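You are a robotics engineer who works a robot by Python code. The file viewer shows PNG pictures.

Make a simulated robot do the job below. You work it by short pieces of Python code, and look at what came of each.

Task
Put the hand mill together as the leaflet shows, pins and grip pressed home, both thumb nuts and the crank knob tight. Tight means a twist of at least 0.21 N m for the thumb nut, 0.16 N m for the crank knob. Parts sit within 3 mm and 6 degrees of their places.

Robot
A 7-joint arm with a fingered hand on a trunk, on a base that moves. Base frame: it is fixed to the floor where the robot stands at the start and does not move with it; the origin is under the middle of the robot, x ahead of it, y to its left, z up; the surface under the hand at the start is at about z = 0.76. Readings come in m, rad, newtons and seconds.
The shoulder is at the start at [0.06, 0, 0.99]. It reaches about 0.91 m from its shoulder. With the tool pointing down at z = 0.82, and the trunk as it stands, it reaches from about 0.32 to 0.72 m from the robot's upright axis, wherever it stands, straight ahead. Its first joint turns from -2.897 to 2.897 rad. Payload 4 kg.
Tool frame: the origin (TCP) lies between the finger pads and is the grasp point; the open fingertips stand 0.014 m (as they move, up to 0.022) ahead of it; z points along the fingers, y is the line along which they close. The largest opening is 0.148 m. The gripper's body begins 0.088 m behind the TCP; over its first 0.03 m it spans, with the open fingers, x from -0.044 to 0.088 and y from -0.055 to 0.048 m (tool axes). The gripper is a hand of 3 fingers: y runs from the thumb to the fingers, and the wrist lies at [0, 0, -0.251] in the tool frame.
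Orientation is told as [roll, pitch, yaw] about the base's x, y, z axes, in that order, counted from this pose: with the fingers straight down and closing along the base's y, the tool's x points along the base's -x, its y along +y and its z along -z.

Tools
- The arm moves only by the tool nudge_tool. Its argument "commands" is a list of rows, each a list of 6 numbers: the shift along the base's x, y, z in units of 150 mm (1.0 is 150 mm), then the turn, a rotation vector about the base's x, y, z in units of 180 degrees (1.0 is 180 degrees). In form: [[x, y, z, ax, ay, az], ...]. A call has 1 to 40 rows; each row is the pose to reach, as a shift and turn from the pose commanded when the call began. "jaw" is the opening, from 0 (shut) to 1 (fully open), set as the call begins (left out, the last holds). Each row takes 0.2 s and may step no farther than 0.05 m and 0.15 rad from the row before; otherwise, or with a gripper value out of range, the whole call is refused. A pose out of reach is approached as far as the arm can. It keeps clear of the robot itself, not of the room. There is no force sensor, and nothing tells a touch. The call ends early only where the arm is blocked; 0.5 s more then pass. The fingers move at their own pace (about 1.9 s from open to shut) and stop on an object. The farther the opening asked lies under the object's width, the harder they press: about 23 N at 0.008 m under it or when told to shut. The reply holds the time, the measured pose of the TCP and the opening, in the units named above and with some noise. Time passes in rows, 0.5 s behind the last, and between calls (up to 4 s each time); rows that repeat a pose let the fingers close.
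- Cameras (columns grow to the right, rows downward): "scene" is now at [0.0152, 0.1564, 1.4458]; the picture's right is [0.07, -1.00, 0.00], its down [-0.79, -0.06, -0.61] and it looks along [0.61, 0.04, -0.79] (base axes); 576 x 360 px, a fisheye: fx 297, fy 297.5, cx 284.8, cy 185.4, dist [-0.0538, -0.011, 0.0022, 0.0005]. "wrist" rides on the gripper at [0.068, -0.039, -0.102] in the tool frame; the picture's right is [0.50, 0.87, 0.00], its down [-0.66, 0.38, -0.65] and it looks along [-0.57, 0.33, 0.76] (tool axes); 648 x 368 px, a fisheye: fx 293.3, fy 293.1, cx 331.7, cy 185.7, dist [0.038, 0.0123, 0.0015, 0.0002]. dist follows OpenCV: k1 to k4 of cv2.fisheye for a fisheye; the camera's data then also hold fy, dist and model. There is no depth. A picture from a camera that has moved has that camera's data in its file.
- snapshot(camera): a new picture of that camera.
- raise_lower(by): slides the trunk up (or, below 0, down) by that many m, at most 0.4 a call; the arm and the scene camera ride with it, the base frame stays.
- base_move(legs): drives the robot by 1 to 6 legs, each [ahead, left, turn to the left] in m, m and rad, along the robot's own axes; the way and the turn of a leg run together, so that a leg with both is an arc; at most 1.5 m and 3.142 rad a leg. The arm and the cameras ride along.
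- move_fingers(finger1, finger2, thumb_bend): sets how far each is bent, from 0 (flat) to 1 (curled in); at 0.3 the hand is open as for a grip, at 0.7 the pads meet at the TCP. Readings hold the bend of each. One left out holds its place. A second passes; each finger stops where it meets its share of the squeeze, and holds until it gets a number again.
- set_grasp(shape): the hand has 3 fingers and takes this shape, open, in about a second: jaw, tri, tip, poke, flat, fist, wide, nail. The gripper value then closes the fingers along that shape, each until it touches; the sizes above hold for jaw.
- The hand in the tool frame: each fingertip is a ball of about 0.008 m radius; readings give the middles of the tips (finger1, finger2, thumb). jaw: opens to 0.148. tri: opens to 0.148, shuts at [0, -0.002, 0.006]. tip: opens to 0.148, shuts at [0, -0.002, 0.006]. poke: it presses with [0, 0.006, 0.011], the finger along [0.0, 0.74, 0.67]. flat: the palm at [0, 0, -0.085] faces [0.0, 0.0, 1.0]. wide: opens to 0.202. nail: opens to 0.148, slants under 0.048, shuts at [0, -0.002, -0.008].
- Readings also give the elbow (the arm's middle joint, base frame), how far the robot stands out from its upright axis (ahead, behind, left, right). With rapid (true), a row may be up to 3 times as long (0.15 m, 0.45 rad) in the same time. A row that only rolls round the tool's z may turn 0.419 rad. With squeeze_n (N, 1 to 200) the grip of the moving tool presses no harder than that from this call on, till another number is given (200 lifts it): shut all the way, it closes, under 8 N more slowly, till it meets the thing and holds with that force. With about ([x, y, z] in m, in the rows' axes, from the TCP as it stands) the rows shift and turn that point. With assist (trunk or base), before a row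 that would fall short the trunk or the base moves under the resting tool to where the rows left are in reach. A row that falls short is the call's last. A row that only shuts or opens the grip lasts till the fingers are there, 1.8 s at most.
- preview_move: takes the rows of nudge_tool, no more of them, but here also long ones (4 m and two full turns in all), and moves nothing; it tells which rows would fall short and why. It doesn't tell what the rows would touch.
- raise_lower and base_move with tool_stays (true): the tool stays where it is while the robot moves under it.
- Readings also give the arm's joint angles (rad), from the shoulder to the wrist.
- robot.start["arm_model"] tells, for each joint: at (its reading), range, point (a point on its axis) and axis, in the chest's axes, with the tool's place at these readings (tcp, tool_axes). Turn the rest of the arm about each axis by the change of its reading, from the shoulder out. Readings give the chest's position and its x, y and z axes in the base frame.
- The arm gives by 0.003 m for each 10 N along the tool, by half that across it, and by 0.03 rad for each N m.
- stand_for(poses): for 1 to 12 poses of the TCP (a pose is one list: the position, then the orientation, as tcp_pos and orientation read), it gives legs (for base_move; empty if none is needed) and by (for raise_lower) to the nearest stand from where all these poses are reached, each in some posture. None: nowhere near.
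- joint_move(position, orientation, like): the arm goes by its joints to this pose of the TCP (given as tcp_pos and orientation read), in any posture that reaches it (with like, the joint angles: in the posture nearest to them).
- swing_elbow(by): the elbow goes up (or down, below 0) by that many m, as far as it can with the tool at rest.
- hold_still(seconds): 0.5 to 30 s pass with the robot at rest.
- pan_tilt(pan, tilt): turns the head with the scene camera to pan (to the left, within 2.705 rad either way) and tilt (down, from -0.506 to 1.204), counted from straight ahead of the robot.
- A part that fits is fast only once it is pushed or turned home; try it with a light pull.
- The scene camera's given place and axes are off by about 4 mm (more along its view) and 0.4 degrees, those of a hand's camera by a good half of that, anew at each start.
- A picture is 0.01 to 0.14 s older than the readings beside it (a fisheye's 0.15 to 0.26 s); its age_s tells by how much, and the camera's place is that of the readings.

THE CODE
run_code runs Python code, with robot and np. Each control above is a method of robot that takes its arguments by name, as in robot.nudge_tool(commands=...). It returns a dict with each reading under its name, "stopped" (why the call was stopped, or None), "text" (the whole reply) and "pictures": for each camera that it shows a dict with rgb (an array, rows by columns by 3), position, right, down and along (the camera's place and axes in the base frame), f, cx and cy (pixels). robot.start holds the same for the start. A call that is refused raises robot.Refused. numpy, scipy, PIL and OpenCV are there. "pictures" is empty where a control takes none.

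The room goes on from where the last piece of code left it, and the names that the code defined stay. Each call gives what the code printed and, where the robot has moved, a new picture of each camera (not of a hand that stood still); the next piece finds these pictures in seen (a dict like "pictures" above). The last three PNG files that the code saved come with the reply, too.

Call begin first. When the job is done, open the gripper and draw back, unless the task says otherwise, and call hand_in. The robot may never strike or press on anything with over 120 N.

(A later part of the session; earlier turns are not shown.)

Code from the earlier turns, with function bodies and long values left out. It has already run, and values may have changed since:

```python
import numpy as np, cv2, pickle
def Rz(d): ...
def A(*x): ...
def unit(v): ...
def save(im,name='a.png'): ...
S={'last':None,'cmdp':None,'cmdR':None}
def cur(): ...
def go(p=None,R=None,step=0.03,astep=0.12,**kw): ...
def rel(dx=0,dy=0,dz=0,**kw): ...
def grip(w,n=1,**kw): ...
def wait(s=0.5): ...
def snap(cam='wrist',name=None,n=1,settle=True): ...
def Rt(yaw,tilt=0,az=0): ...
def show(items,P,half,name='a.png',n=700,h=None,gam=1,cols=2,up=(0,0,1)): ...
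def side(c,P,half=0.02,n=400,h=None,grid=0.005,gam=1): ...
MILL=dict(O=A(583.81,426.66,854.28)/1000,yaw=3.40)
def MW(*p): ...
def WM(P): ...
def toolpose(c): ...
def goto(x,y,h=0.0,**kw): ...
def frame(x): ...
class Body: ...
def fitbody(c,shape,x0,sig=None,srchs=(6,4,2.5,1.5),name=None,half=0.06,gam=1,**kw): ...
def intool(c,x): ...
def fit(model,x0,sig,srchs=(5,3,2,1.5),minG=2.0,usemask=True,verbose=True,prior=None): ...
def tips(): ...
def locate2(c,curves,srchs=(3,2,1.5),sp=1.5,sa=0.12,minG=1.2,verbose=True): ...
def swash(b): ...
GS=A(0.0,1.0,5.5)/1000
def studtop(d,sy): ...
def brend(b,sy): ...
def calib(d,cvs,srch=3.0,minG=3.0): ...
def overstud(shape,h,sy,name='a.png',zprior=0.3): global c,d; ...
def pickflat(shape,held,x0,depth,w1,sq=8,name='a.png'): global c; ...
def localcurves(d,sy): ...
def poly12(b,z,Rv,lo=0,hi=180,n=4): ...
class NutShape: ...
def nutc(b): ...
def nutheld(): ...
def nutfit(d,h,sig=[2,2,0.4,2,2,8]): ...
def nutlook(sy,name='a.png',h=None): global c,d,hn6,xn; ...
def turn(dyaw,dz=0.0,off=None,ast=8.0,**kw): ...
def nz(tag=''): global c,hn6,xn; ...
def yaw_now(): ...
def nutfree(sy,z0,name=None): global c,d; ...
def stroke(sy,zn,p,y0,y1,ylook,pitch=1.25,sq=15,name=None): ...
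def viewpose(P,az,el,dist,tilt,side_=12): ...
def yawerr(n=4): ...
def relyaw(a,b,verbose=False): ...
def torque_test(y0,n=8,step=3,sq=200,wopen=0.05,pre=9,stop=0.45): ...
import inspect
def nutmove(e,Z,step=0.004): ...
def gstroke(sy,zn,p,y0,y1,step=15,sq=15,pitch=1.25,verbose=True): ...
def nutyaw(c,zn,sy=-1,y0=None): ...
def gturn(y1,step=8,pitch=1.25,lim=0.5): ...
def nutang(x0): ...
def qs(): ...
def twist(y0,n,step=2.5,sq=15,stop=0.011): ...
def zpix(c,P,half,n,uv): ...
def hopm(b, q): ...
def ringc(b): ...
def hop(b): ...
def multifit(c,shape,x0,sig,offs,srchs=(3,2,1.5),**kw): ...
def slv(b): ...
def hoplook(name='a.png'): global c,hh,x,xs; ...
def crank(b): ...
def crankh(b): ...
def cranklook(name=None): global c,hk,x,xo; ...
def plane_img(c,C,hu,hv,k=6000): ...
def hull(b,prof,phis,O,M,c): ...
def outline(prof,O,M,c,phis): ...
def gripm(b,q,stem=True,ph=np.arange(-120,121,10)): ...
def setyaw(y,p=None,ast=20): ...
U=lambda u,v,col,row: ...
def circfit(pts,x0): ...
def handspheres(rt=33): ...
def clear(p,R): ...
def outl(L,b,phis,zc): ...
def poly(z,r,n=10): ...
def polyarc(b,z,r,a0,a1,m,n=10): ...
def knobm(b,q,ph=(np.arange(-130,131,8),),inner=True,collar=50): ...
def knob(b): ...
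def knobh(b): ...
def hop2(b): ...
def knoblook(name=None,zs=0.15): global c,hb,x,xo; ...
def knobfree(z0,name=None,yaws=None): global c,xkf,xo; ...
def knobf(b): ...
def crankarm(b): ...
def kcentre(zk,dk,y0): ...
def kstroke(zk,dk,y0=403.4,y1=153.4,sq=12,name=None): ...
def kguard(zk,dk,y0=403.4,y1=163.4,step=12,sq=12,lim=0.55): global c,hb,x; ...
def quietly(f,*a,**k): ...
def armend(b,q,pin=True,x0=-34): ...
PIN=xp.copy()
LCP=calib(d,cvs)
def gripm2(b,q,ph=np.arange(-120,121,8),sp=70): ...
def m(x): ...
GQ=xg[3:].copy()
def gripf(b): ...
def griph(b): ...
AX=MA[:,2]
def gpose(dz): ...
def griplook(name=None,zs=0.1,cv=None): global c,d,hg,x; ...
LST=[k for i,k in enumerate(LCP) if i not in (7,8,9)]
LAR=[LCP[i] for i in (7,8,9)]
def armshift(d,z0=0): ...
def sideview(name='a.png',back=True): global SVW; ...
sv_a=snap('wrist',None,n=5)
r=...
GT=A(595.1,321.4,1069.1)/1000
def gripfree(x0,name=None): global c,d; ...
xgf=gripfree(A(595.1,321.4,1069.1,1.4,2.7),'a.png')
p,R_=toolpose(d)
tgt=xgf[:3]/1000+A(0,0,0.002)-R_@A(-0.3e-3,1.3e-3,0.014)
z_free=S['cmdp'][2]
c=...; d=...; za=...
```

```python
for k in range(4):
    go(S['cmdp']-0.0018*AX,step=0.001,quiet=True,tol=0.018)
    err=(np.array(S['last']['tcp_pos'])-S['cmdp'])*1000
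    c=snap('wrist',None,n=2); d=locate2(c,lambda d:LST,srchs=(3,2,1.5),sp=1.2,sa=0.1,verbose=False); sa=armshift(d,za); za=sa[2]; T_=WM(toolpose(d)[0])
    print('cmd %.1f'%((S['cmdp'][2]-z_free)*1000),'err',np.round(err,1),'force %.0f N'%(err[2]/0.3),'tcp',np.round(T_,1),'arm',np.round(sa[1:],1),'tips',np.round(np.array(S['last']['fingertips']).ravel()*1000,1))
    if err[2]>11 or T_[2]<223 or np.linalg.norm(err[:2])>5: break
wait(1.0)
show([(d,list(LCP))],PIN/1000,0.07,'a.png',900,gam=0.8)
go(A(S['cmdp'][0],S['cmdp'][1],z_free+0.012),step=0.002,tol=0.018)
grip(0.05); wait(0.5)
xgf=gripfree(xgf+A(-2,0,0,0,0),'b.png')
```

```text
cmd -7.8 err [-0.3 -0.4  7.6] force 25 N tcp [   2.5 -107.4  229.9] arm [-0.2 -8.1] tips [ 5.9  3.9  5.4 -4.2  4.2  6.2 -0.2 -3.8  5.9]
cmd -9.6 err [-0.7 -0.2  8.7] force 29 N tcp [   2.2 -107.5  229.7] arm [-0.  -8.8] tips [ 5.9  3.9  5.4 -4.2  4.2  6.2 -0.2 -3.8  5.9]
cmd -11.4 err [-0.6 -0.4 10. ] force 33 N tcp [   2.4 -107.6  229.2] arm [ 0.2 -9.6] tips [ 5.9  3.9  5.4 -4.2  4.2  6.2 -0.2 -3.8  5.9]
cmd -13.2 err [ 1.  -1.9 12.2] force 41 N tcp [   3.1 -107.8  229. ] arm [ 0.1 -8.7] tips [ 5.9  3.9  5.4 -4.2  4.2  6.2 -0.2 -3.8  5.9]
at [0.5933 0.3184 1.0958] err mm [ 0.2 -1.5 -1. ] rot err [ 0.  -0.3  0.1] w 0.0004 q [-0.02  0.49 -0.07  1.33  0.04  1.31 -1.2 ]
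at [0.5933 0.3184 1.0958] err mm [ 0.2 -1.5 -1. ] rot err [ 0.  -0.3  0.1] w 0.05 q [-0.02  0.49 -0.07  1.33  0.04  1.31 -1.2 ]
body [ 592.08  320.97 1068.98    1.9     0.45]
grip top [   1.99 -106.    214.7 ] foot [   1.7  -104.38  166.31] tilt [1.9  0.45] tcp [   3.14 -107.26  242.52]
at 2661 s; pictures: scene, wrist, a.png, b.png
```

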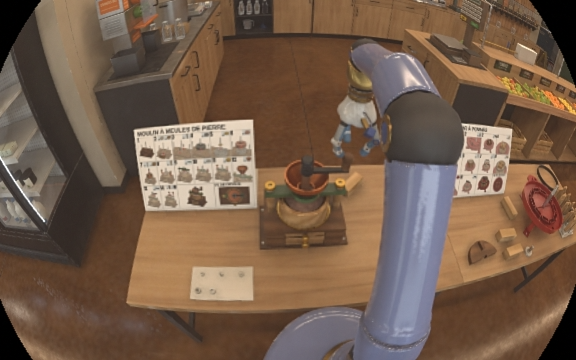

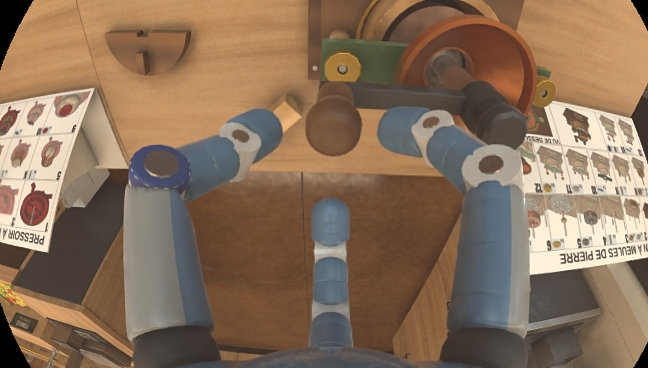

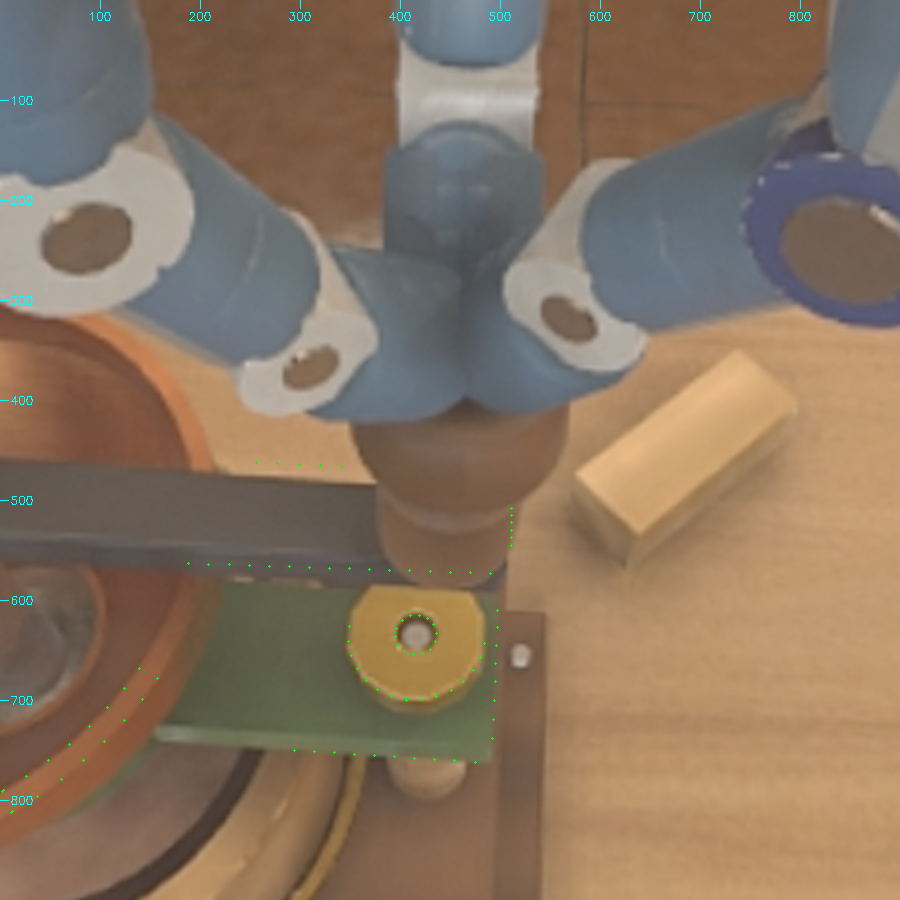

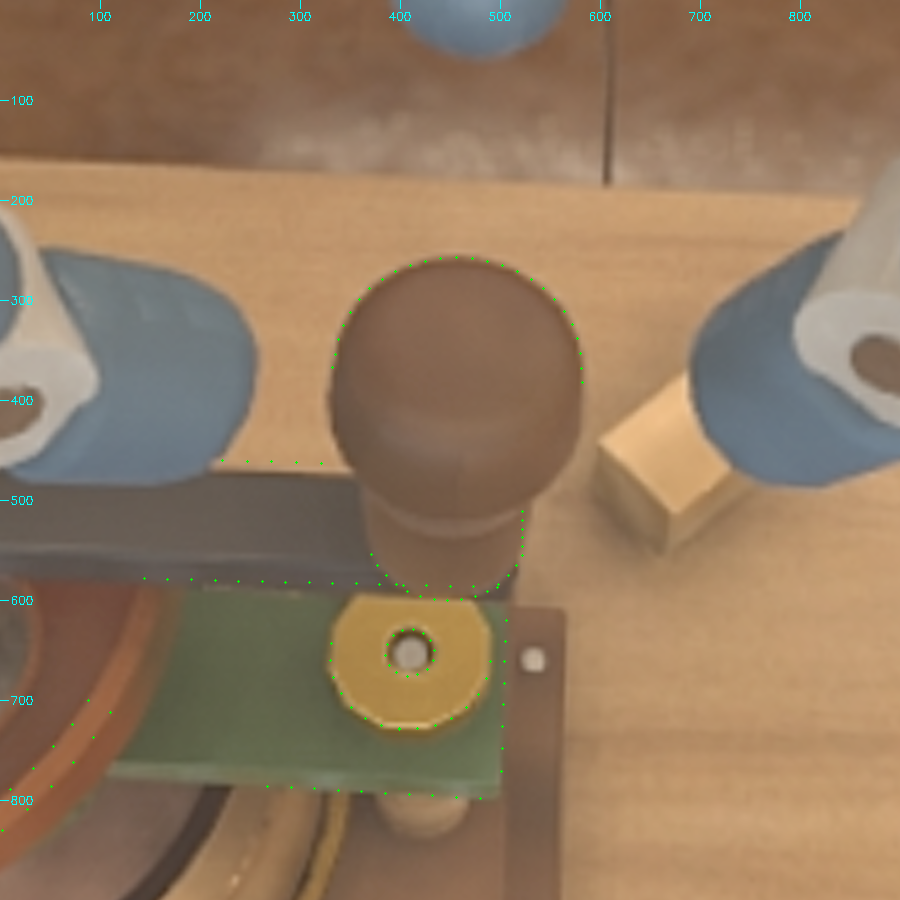

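```python
p,R_=toolpose(d); tgt=xgf[:3]/1000+A(0,0,-0.013)-R_@GS
go(S['cmdp']+(tgt-p),step=0.006)
xgf=gripfree(xgf)
p,R_=toolpose(d); tgt=xgf[:3]/1000+A(0,0,-0.013)-R_@GS; go(S['cmdp']+(tgt-p)*0.8,step=0.006)
grip(0.037); grip(0.0,n=3,squeeze_n=12); wait(0.5); tips()
xgf=gripfree(xgf); print('in tool',intool(d,xgf)[0]*1000); z_free=S['cmdp'][2]; za=armshift(d,-4)[2]; print('arm',za)
for k in range(5):
    rel(0,0,0.0018,step=0.001,quiet=True)
    err=(np.array(S['last']['tcp_pos'])-S['cmdp'])*1000
    xgf=gripfree(xgf+A(0,0,0.8,0,0),'a.png'); za=armshift(d,za)[2]
    print('   cmd %.1f'%((S['cmdp'][2]-z_free)*1000),'err',np.round(err,1),'arm %.1f'%za,'in tool',np.round(intool(d,xgf)[0]*1000,1))
    if err[2]<-2.5: break
```

```text
at [0.5918 0.3197 1.0613] err mm [ 0.4 -0.5 -0.2] rot err [ 0.  -0.3  0.1] w 0.0503 q [-0.02  0.51 -0.07  1.42  0.04  1.21 -1.2 ]
body [ 592.39  321.06 1069.09    1.9     1.09]
grip top [   2.3  -105.92  214.81] foot [   1.48 -104.27  166.43] tilt [1.9  1.09] tcp [   1.26 -106.51  207.6 ]
at [0.5917 0.3197 1.0613] err mm [-0.2 -0.3  0. ] rot err [ 0.  -0.3  0.1] w 0.0503 q [-0.02  0.51 -0.07  1.42  0.04  1.21 -1.2 ]
at [0.5926 0.3209 1.0608] err mm [ 0.7  0.9 -0.5] rot err [ 0.  -0.3  0.1] w 0.0361 q [-0.02  0.51 -0.07  1.42  0.04  1.21 -1.2 ]
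at [0.591  0.3188 1.0615] err mm [-0.9 -1.2  0.2] rot err [ 0.  -0.3  0.1] w 0.0276 q [-0.02  0.51 -0.07  1.42  0.04  1.21 -1.2 ]
bend [0.63, 0.63, 0.64] r [22.9 21.9 16.4] z [5.3 5.1 4.8] w 0.0276
body [ 593.49  321.99 1069.33   -0.52    1.6 ]
grip top [   3.45 -105.06  215.05] foot [   2.08 -105.42  166.65] tilt [-0.52  1.6 ] tcp [   1.41 -106.9   207.1 ]
in tool [-0.9711  2.5931 -7.9379]
arm -4.787088572277203
body [ 595.34  322.94 1070.53   -1.2     2.46]
grip top [   5.36 -104.22  216.25] foot [   3.22 -105.11  167.89] tilt [-1.2   2.46] tcp [   1.8  -107.45  208.53]
   cmd 1.8 err [ 1.5 -1.  -0.3] arm -3.8 in tool [-1.7  4.5 -7.7]
body [ 596.17  323.98 1072.7    -2.57    3.83]
grip top [   6.25 -103.23  218.42] foot [   2.9  -105.2   170.16] tilt [-2.57  3.83] tcp [   2.26 -107.4   209.49]
   cmd 3.6 err [ 0.5 -0.4 -1.2] arm -3.5 in tool [-1.6  5.6 -8.9]
body [ 597.93  323.86 1073.66   -1.41    2.82]
grip top [   8.   -103.46  219.38] foot [   5.55 -104.51  171.04] tilt [-1.41  2.82] tcp [   2.33 -107.51  213.22]
   cmd 5.4 err [ 0.6 -0.1  0.7] arm 0.3 in tool [-3.1  6.2 -6.2]
body [ 598.96  324.06 1075.18   -1.18    3.71]
grip top [   9.03 -103.32  220.9 ] foot [   5.85 -104.13  172.59] tilt [-1.18  3.71] tcp [   2.51 -107.43  215.23]
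   cmd 7.2 err [ 1.3 -0.7  0.7] arm 0.9 in tool [-3.9  6.7 -5.7]
body [ 600.14  323.86 1077.3    -1.1     6.75]
grip top [  10.2  -103.59  223.02] foot [   4.47 -104.17  174.95] tilt [-1.1   6.75] tcp [   1.92 -107.35  216.55]
   cmd 9.0 err [ 0.1 -0.2  0.2] arm -0.2 in tool [-5.6  7.2 -6.5]
at 2674 s; pictures: scene, wrist, a.png
```

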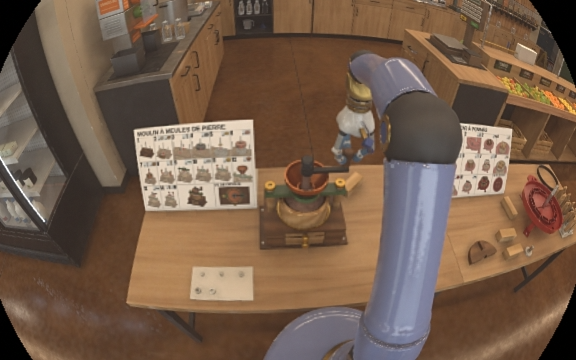

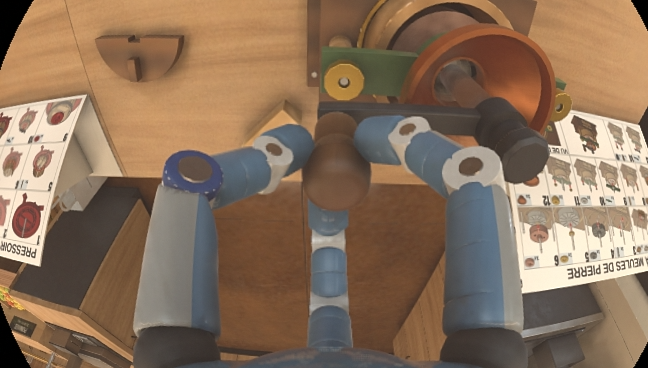

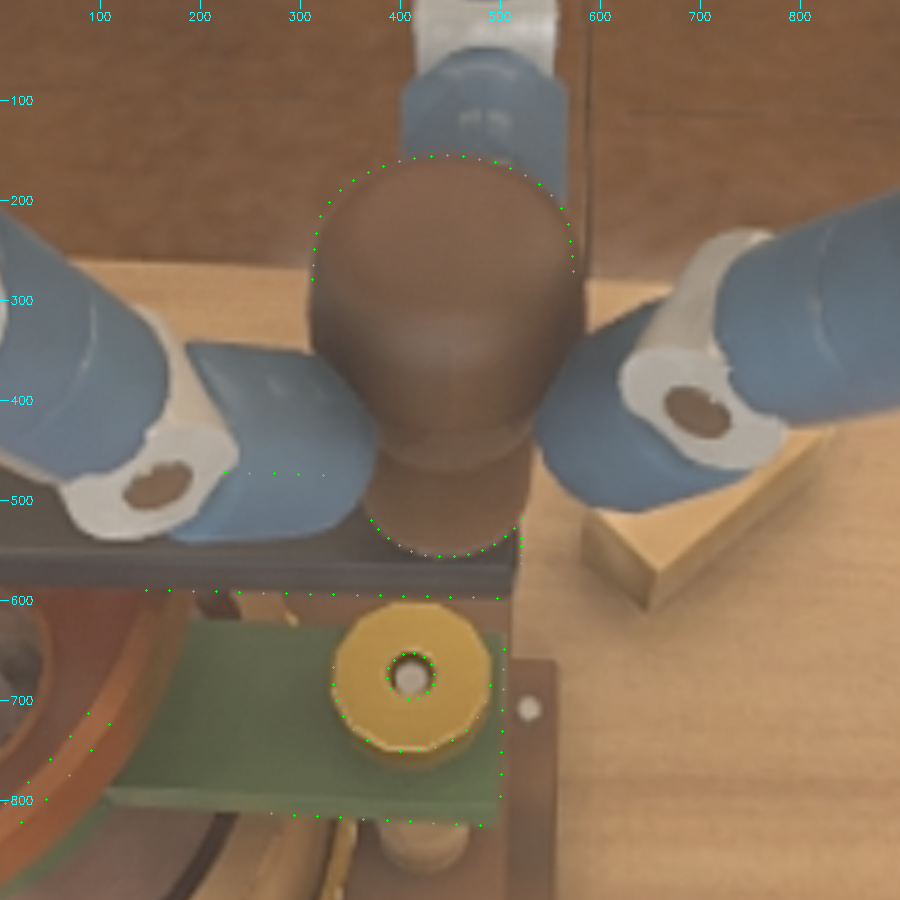

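```python
rel(0,0,-0.010,step=0.0015)
grip(0.034); grip(0.05); wait(0.5)
rel(0,0,0.035,step=0.008)
xgf=gripfree(A(592.5,321.1,1069.0,1.5,0.8),'a.png')
import types
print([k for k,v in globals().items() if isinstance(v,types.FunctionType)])
```

```text
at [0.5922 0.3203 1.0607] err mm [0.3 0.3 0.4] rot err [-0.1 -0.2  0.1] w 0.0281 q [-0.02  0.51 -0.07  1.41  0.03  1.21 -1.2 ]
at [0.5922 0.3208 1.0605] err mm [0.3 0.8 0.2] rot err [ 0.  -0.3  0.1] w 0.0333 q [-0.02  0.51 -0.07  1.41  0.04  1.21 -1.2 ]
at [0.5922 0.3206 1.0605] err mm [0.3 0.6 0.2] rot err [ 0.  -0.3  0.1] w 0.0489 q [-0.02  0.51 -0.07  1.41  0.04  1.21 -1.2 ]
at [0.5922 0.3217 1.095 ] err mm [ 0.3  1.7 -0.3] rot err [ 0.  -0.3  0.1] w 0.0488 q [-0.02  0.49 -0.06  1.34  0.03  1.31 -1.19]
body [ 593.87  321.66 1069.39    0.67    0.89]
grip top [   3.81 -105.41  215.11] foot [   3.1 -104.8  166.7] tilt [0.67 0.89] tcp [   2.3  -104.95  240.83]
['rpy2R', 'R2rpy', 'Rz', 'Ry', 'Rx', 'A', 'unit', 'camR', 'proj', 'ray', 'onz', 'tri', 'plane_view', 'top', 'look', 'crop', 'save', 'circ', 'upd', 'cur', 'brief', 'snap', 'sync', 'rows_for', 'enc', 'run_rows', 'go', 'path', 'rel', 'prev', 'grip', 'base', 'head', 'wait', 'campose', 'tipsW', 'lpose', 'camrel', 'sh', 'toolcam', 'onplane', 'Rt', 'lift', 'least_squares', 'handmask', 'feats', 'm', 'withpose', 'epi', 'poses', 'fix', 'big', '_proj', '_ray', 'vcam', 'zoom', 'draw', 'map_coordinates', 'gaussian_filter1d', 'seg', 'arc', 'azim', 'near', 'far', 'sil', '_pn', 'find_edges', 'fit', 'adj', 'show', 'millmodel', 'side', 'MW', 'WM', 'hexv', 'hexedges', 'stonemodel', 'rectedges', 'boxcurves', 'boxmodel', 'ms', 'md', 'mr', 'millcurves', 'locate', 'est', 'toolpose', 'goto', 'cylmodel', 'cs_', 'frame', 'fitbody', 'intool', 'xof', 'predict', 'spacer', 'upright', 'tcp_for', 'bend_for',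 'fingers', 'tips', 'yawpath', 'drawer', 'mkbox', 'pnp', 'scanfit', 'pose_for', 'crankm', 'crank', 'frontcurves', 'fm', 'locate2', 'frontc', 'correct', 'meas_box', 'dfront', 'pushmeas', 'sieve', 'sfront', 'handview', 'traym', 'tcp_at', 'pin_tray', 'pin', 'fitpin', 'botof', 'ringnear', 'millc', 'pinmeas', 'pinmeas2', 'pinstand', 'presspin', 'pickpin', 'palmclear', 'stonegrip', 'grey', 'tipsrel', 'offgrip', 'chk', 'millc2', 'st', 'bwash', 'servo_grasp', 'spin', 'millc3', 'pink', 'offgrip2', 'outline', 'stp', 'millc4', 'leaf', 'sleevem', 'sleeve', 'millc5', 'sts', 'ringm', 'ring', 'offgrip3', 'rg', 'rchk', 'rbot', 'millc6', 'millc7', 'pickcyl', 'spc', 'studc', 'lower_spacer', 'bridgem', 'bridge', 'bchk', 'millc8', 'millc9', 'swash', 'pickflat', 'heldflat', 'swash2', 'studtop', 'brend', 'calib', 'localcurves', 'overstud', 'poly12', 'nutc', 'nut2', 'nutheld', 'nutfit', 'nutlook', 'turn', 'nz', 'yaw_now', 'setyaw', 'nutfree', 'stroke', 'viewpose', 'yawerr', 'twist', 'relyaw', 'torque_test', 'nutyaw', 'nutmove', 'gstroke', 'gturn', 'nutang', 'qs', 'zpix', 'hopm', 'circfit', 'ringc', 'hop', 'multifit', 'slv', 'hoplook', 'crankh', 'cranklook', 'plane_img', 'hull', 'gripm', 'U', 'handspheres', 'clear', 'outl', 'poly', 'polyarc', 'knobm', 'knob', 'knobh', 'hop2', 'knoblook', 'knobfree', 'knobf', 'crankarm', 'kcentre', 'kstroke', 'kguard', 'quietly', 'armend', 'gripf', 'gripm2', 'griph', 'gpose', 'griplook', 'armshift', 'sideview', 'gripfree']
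at 2680 s; pictures: scene, wrist, a.png
```

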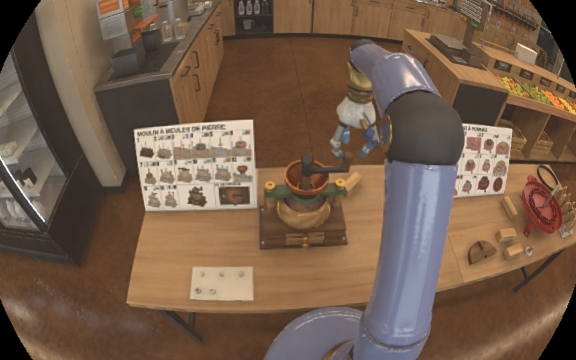

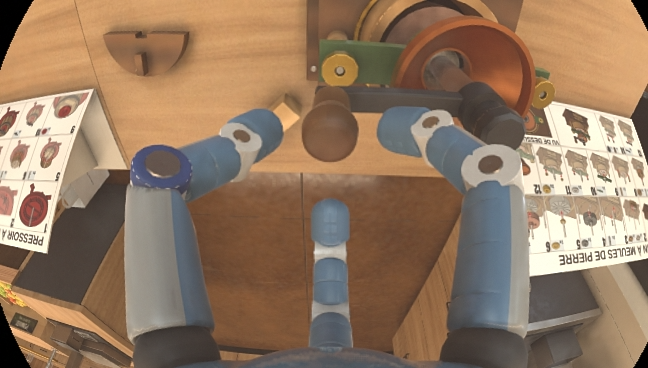

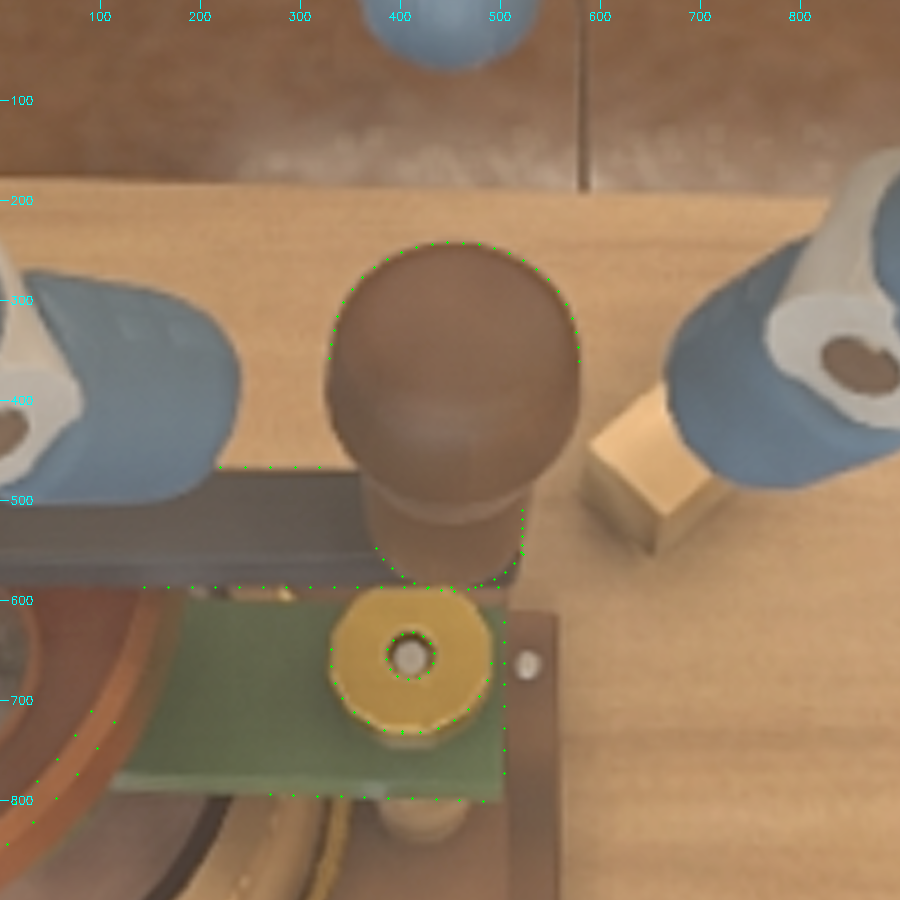

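```python
save(side(sv_a,MW(3,-105,168),half=0.02,n=1200,grid=0.002,gam=0.7),'a.png')
```

```text
at 2680 s; pictures: a.png
```

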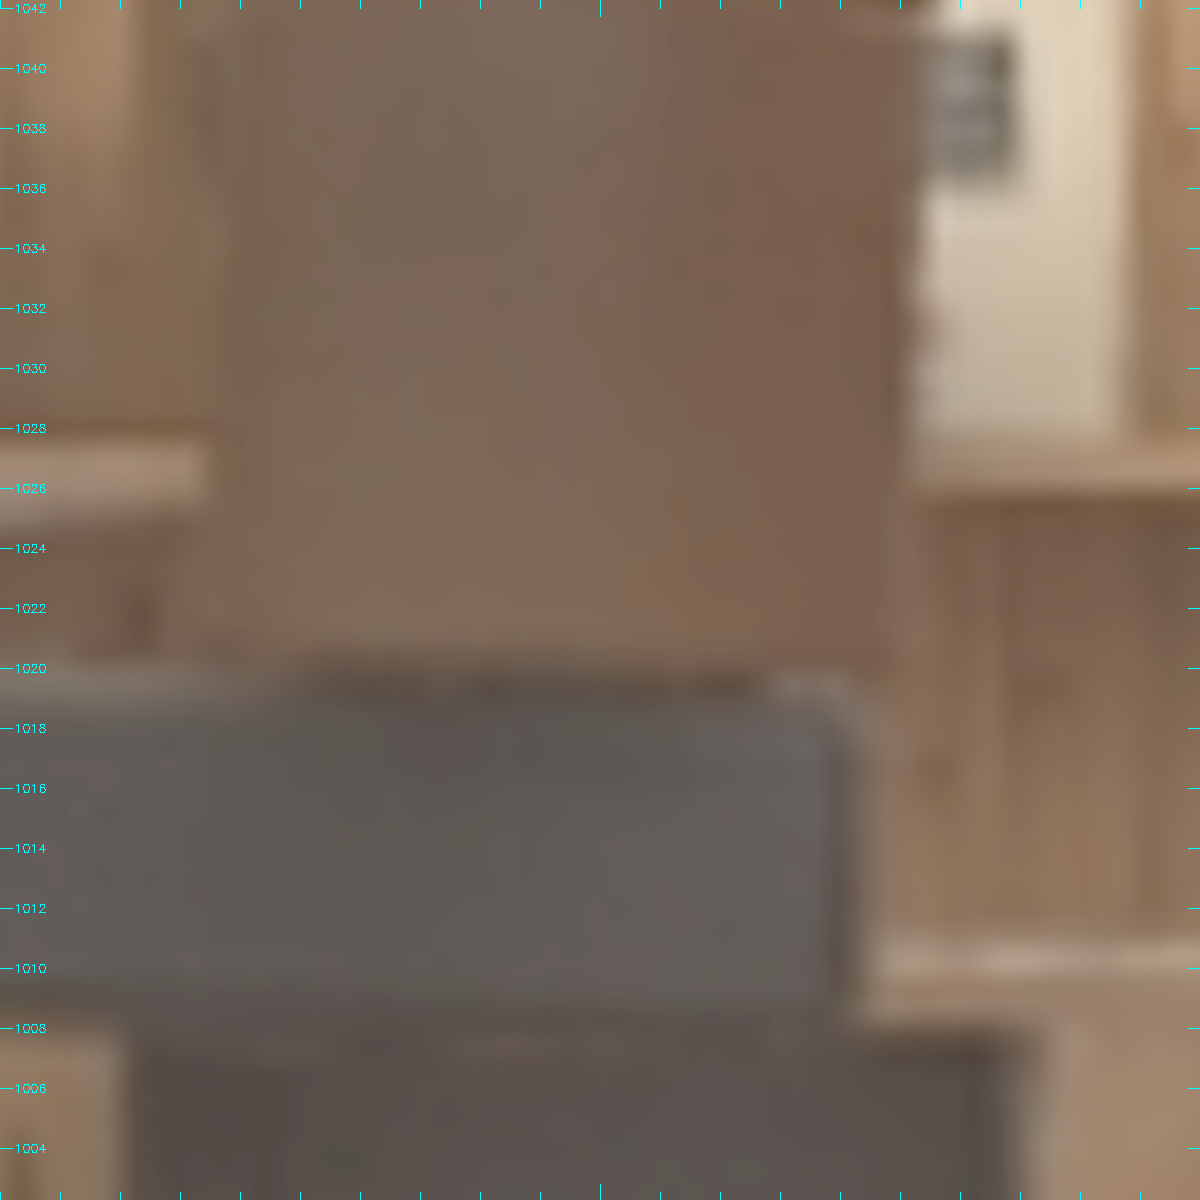

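```python
def footgap(tag,name=None):
    "height of the grip's foot against the arm's near edge, seen from the standard look pose"
    global xgf
    xgf=gripfree(xgf,name); za=armshift(d,-1.5)[2]
    O,M=frame(xgf); F=O+M@A(0,0,-GQ[7]/1000); v=unit(F-d['position']); upv=unit(A(0,0,1)-v*v[2])
    s=(F-PIN/1000)@upv*1000/upv[2]
    print(tag,'foot (as height) %.2f  arm %.2f  gap measure %.2f'%(s,za,s-za)); return s-za
LOOK=S['cmdp'].copy()
g0=footgap('at the bottom')
def holdgrip(depth=9,sq=8):
    global xgf
    p,R_=toolpose(d); tgt=xgf[:3]/1000+A(0,0,-depth/1000)-R_@GS; go(S['cmdp']+(tgt-p),step=0.006,quiet=True)
    xgf=gripfree(xgf); p,R_=toolpose(d); tgt=xgf[:3]/1000+A(0,0,-depth/1000)-R_@GS; go(S['cmdp']+(tgt-p)*0.8,step=0.006,quiet=True)
    grip(0.036,quiet=True); grip(0.0,n=3,squeeze_n=sq,quiet=True); wait(0.5); tips()
holdgrip(9,8)
footgap('held')
for k in range(5):
    rel(0,0,0.002,step=0.001,quiet=True); xgf[2]+=1.5; footgap('lift %d'%(2*k+2)); print('   err',np.round((np.array(S['last']['tcp_pos'])-S['cmdp'])*1000,1))
grip(0.034,quiet=True); grip(0.05,quiet=True); wait(1.0)
go(LOOK,step=0.008,quiet=True)
c=snap('wrist',None,n=3); d=locate2(c,lambda d:LST,srchs=(3,2,1.5),sp=1.2,sa=0.08,verbose=False)
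show([(d,griph(Body(d,*frame(A(593.87,321.66,1069.39,0.67,0.89))))+list(LCP))],PIN/1000,0.06,'a.png',900,gam=0.8)
```

```text
body [ 593.69  321.61 1069.54    1.09    0.61]
grip top [   3.63 -105.45  215.26] foot [   3.17 -104.51  166.85] tilt [1.09 0.61] tcp [   2.3  -104.95  240.8 ]
at the bottom foot (as height) -20.32  arm -0.29  gap measure -20.03
body [ 593.33  321.52 1069.89    1.25    0.36]
grip top [   3.26 -105.52  215.61] foot [   3.02 -104.45  167.2 ] tilt [1.25 0.36] tcp [   1.9  -106.82  211.97]
bend [0.63, 0.63, 0.63] r [21.4 22.  20.4] z [6.2 6.5 5.6] w 0.0275
body [ 593.46  320.25 1069.96    2.88    0.25]
grip top [   3.33 -106.79  215.68] foot [   3.26 -104.35  167.33] tilt [2.88 0.25] tcp [   2.98 -107.06  212.31]
held foot (as height) -19.46  arm -0.34  gap measure -19.13
body [ 593.62  319.85 1071.48    3.66    0.18]
grip top [   3.46 -107.2   217.2 ] foot [   3.49 -104.11  168.88] tilt [3.66 0.18] tcp [   3.27 -107.36  214.08]
lift 2 foot (as height) -17.46  arm -0.23  gap measure -17.23
   err [0.2 0.6 0.6]
body [ 594.08  319.34 1073.14    4.36    0.49]
grip top [   3.89 -107.74  218.86] foot [   3.7  -104.04  170.58] tilt [4.36 0.49] tcp [   3.27 -107.85  216.11]
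lift 4 foot (as height) -15.37  arm 0.23  gap measure -15.60
   err [-0.4 -0.8 -1.3]
body [ 594.19  319.42 1074.85    3.91    0.47]
grip top [   4.   -107.67  220.57] foot [   3.8  -104.35  172.26] tilt [3.91 0.47] tcp [   3.41 -107.77  217.75]
lift 6 foot (as height) -13.55  arm 0.46  gap measure -14.02
   err [ 0.7 -0.5 -1.3]
body [ 594.72  319.44 1076.48    3.87    0.41]
grip top [   4.53 -107.68  222.2 ] foot [   4.38 -104.39  173.89] tilt [3.87 0.41] tcp [   3.42 -107.67  219.44]
lift 8 foot (as height) -10.90  arm 1.67  gap measure -12.57
   err [ 1.  -0.5 -0.7]
body [ 594.8   319.66 1078.62    3.85    1.05]
grip top [   4.62 -107.47  224.34] foot [   3.93 -104.17  176.04] tilt [3.85 1.05] tcp [   3.31 -107.49  222.65]
lift 10 foot (as height) -9.52  arm 0.51  gap measure -10.02
   err [ 0.8 -0.6  1.6]
at 2698 s; pictures: scene, wrist, a.png
```

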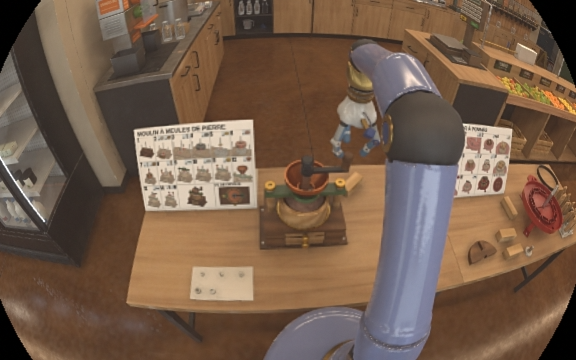

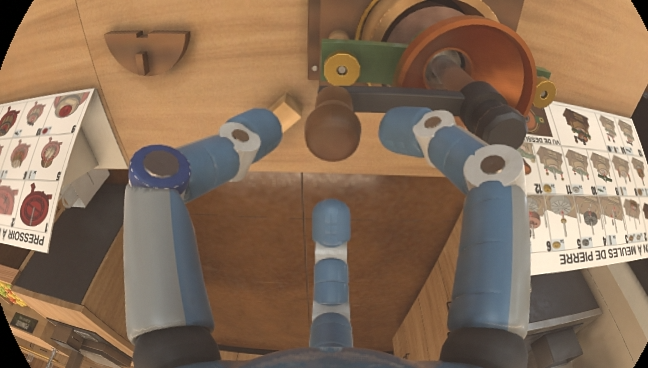

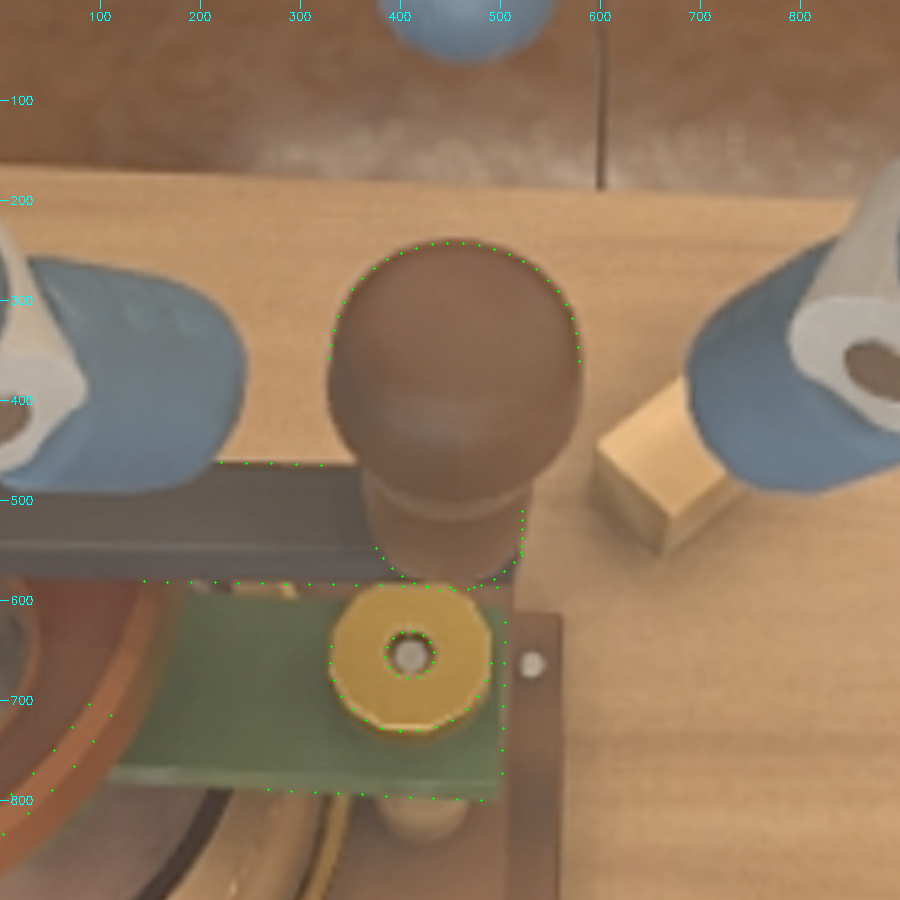

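```python
xgf=A(593.9,321.66,1069.9,1.0,0.8)
for k in range(2): footgap('after dropping')
```

```text
body [ 593.85  321.38 1069.89    1.33    0.15]
grip top [   3.78 -105.69  215.61] foot [   3.72 -104.56  167.21] tilt [1.33 0.15] tcp [   2.45 -106.73  241.75]
after dropping foot (as height) -18.79  arm 0.71  gap measure -19.50
body [ 593.76  321.39 1069.94    1.25    0.08]
grip top [   3.69 -105.67  215.66] foot [   3.68 -104.61  167.25] tilt [1.25 0.08] tcp [   2.47 -106.71  241.72]
after dropping foot (as height) -18.83  arm 0.72  gap measure -19.54
at 2699 s; pictures: scene, wrist
```

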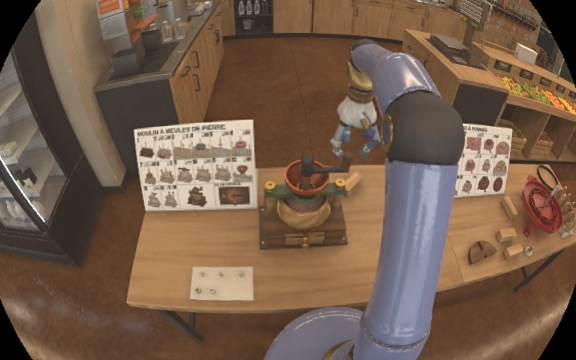

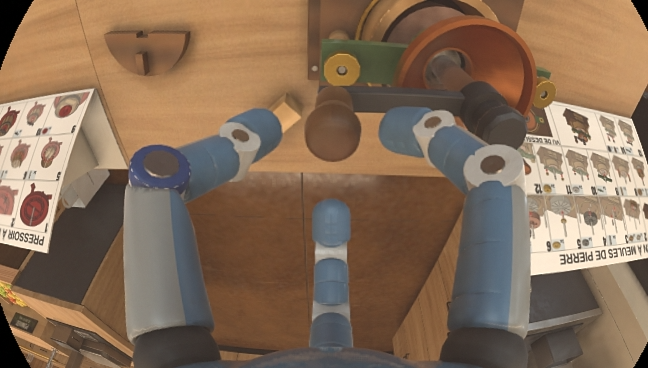

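```python
def crankdir(tag=''):
    "direction of the crank arm from its two long edges, with the sag taken as before"
    x=fit(lambda x:[(d,[k+A(x[0],0,x[1])/1000*(np.linalg.norm(k[:,:2]-MILL['O'][:2],axis=1)/0.105)[:,None] for k in (LAR[0][3:],LAR[1])])],A(crankdir.x,-0.5),[5,0.7],(4,3,2,1.5),verbose=False)
    crankdir.x=x[0]; print(tag,'pin X %.2f (dz %.2f)'%(3.73+x[0],x[1])); return 3.73+x[0]
crankdir.x=0
crankdir('now')
holdgrip(9,8)
go(S['cmdp']+Rz(3.4)@A(-0.0042,0,-0.0003),step=0.001)
grip(0.034,quiet=True); grip(0.05,quiet=True); wait(0.5)
LOOK=LOOK+A(-0.003,0,0); go(LOOK,step=0.008,quiet=True)
xgf=xgf+A(-3.5,0,0,0,0); xgf=gripfree(xgf,'a.png'); crankdir.x=-3.5; crankdir('after')
```

```text
now pin X 4.23 (dz -0.44)
body [ 593.34  321.49 1069.95    1.38   -0.16]
grip top [   3.27 -105.55  215.67] foot [   3.47 -104.4   167.26] tilt [ 1.38 -0.16] tcp [   3.42 -106.43  211.62]
bend [0.63, 0.63, 0.63] r [22.  21.2 19.7] z [5.  5.7 6.9] w 0.0268
at [0.5878 0.3191 1.0662] err mm [-0.1 -0.8  0.4] rot err [-0.  -0.3  0.1] w 0.0268 q [-0.01  0.5  -0.06  1.42  0.03  1.22 -1.19]
body [ 589.35  321.05 1069.88    1.48   -0.45]
grip top [  -0.74 -105.75  215.6 ] foot [  -0.28 -104.52  167.19] tilt [ 1.48 -0.45] tcp [  -1.14 -107.43  241.06]
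after pin X 0.52 (dz -0.55)
at 2710 s; pictures: scene, wrist, a.png
```

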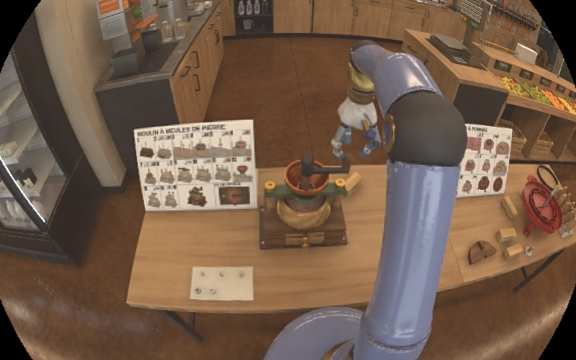

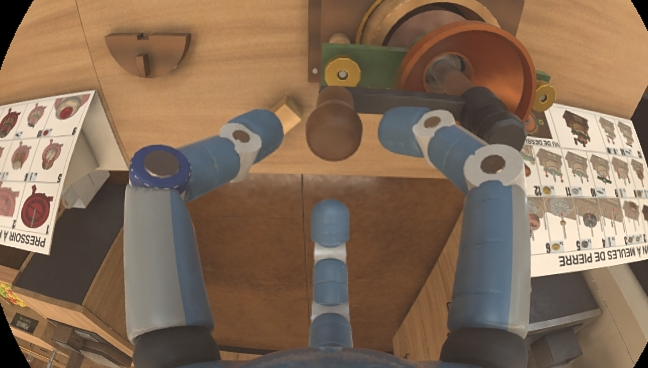

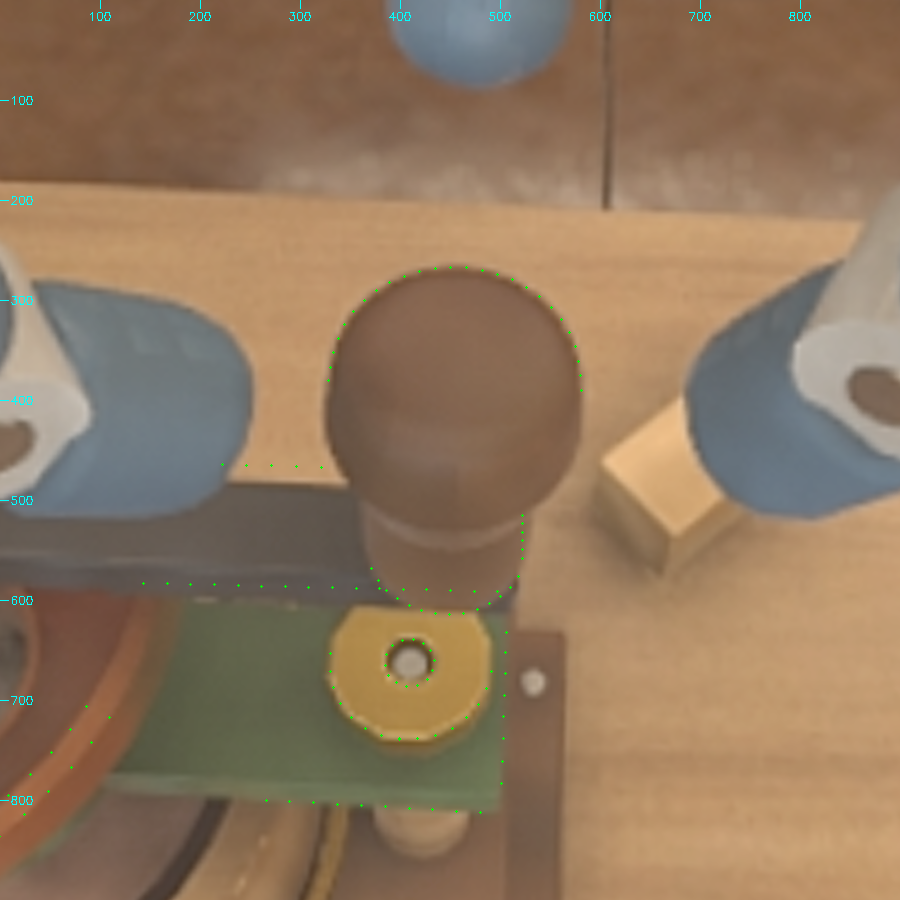

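```python
Q=Rz(-1.9); C0=MW(-0.1,-0.1,0); LAR=[(k-C0)@Q.T+C0 for k in [LCP[i] for i in (7,8,9)]]; PIN=((PIN/1000-C0)@Q.T+C0)*1000; print(WM(PIN/1000))
g0=footgap('before')
def pressgrip(F,step=2.0,hold=1.5):
    global c,d,xgf
    grip(0.0,n=3,squeeze_n=200,quiet=True); wait(0.5)
    p,R_=toolpose(d); tgt=xgf[:3]/1000+A(0,0,0.002)-R_@A(-0.3e-3,1.3e-3,0.0165)
    go(S['cmdp']+(tgt-p),step=0.004,quiet=True); zf=S['cmdp'][2]
    for k in range(24):
        go(S['cmdp']-step/1000*AX,step=0.001,quiet=True,tol=0.03)
        err=(np.array(S['last']['tcp_pos'])-S['cmdp'])*1000
        c=snap('wrist',None,n=2); d=locate2(c,lambda d:LST,srchs=(3,2,1.5),sp=1.2,sa=0.1,verbose=False); T_=WM(toolpose(d)[0])
        print('cmd %.1f'%((S['cmdp'][2]-zf)*1000),'err',np.round(err,1),'force %.0f N'%(err[2]/0.3),'tcp',np.round(T_,1))
        if err[2]/0.3>F or T_[2]<222 or np.linalg.norm(err[:2])>5: break
    wait(hold)
    show([(d,LST+LAR)],PIN/1000,0.07,'b.png',800,gam=0.8)
    go(A(S['cmdp'][0],S['cmdp'][1],zf+0.004),step=0.002,tol=0.03,quiet=True); go(LOOK,step=0.004,quiet=True)
    grip(0.05,quiet=True); wait(0.5)
quietly(pressgrip,38)
g1=quietly(footgap,'after press','a.png')
```

```text
[   0.2585 -104.8828  185.9945]
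body [ 589.32  321.03 1069.88    1.57   -0.44]
grip top [  -0.76 -105.77  215.6 ] foot [  -0.32 -104.47  167.2 ] tilt [ 1.57 -0.44] tcp [  -1.15 -107.42  240.93]
before foot (as height) -19.97  arm 0.01  gap measure -19.98
cmd -2.0 err [ 0.2 -1.4  0.6] force 2 N tcp [  -1.4 -106.2  232.8]
cmd -4.0 err [ 0.4 -0.1  1.6] force 5 N tcp [  -1.8 -104.9  231.8]
cmd -6.0 err [ 0.5 -0.4  3.3] force 11 N tcp [  -2.  -105.2  231.7]
cmd -8.0 err [ 0.4 -1.4  5.5] force 18 N tcp [  -2.1 -105.   231.4]
cmd -10.0 err [0.  1.7 6.5] force 22 N tcp [  -2.3 -105.   230.3]
cmd -12.0 err [-0.2  0.5  8.2] force 27 N tcp [  -1.5 -105.4  230.1]
cmd -14.0 err [-0.1  0.2  9.8] force 33 N tcp [  -1.4 -105.4  229.5]
cmd -16.0 err [ 1.1 -0.7 10.3] force 34 N tcp [  -1.7 -105.3  229.2]
cmd -18.0 err [ 0.8 -0.8 12.1] force 40 N tcp [  -1.8 -105.4  229. ]
grip top [  -0.64 -105.98  215.7 ] foot [   0.   -104.4   167.31] tilt [ 1.91 -0.65] tcp [  -1.45 -105.98  240.69]
after press foot (as height) -19.17  arm 0.06  gap measure -19.24
at 2731 s; pictures: scene, wrist, b.png, a.png
```

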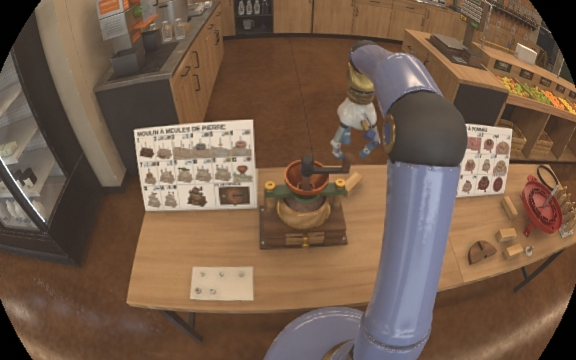

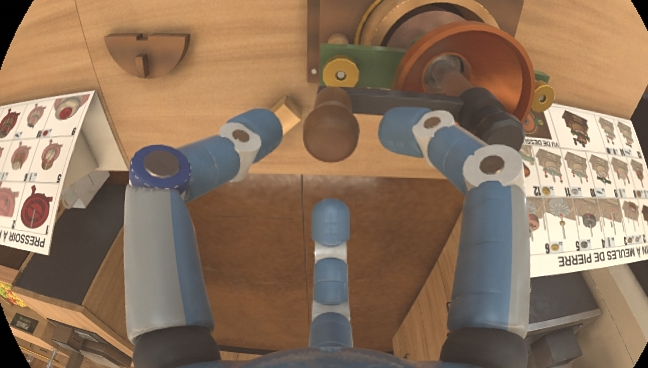

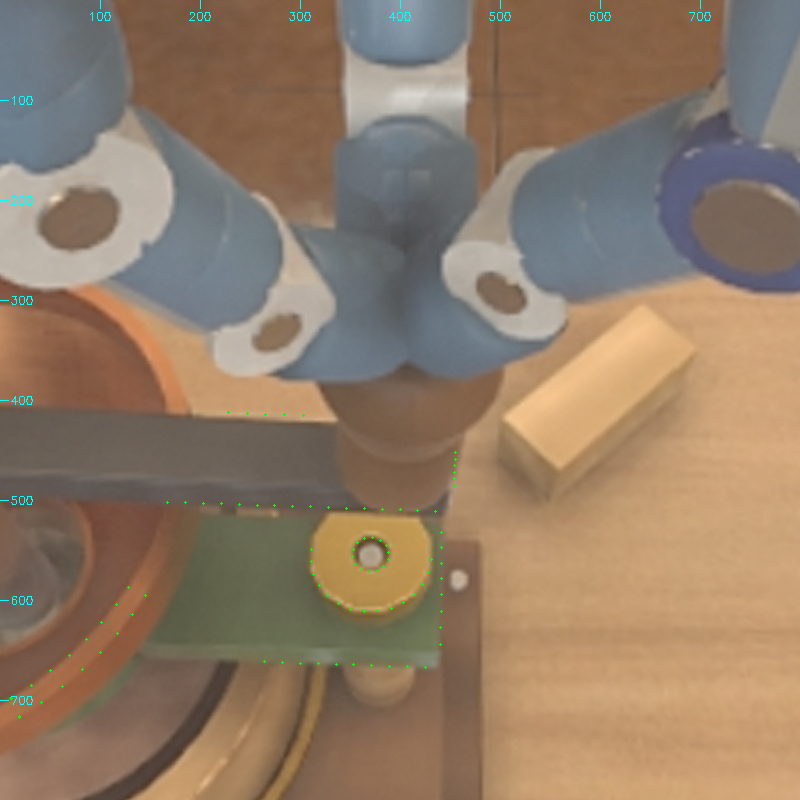

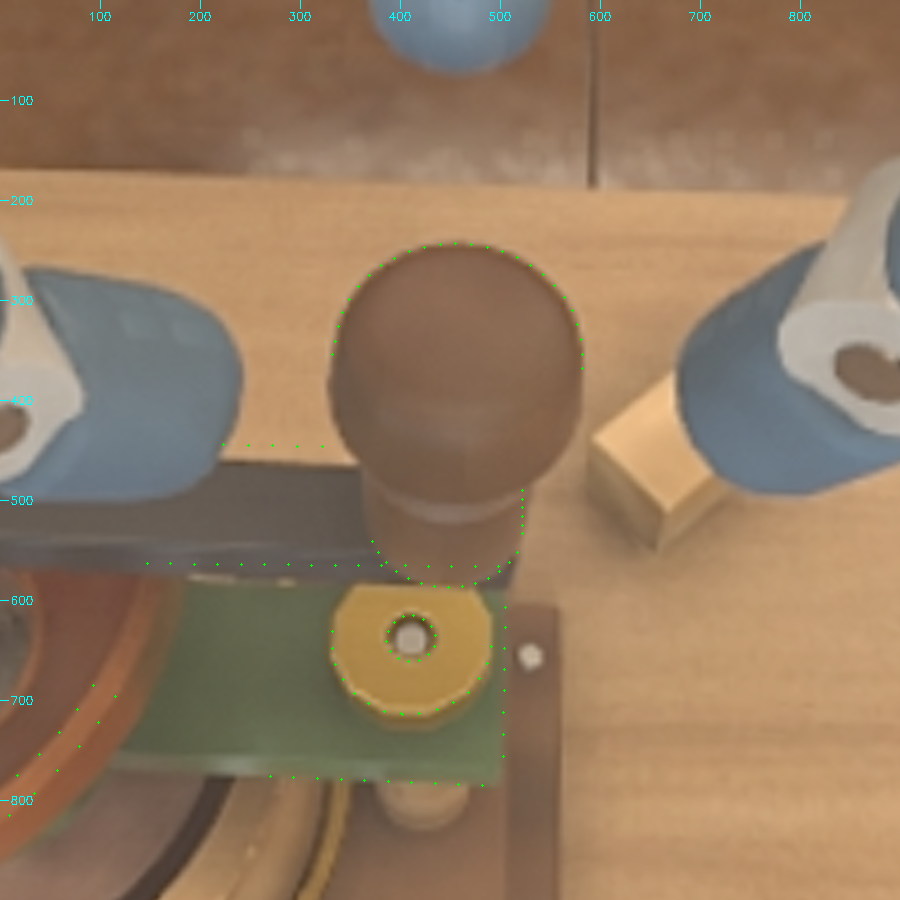

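```python
def pulltest(n=3,sq=7,step=0.002):
    holdgrip(9,sq)
    footgap('held')
    for k in range(n):
        rel(0,0,step,step=0.001,quiet=True); xgf[2]+=step*750; footgap('lift %.1f'%(step*1000*(k+1)),'a.png'); print('   err',np.round((np.array(S['last']['tcp_pos'])-S['cmdp'])*1000,1))
    rel(0,0,-n*step,step=0.001,quiet=True); xgf[2]-=n*step*750; footgap('back')
    grip(0.034,quiet=True); grip(0.05,quiet=True); wait(0.5); go(LOOK,step=0.008,quiet=True)
    return footgap('free')
quietly(pulltest)
```

```text
grip top [  -0.87 -106.03  215.33] foot [  -0.14 -104.32  166.95] tilt [ 2.07 -0.74] tcp [  -1.09 -107.16  212.61]
bend [0.63, 0.63, 0.63] r [20.4 20.7 19.7] z [5.6 6.  5. ] w 0.0256
grip top [  -0.86 -106.03  215.29] foot [  -0.76 -104.37  166.9 ] tilt [1.97 0.  ] tcp [  -1.09 -106.77  212.47]
held foot (as height) -20.90  arm -1.53  gap measure -19.37
grip top [  -0.98 -105.52  216.44] foot [  -0.82 -104.33  168.04] tilt [ 1.42 -0.1 ] tcp [  -0.94 -106.36  213.53]
lift 2.0 foot (as height) -19.85  arm -0.78  gap measure -19.07
   err [ 0.7 -0.   0.6]
grip top [  -0.61 -104.93  217.89] foot [  -0.5  -104.51  169.48] tilt [ 0.51 -0.09] tcp [  -0.72 -106.31  215.29]
lift 4.0 foot (as height) -17.87  arm 1.10  gap measure -18.97
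   err [ 0.9  1.  -1.1]
grip top [  -0.41 -104.33  219.27] foot [  -0.27 -104.34  170.85] tilt [-0.01 -0.17] tcp [  -0.56 -105.86  216.5 ]
lift 6.0 foot (as height) -16.06  arm 2.75  gap measure -18.80
   err [ 1.8  0.9 -2.7]
grip top [   0.3  -105.89  215.14] foot [  -0.17 -104.43  166.74] tilt [1.7  0.66] tcp [  -0.64 -106.89  212.71]
back foot (as height) -19.98  arm -0.33  gap measure -19.65
grip top [   0.11 -105.93  215.18] foot [   0.11 -104.44  166.78] tilt [1.75 0.1 ] tcp [  -0.29 -105.75  241.14]
free foot (as height) -19.48  arm -0.24  gap measure -19.24
at 2746 s; pictures: scene, wrist, a.png
```

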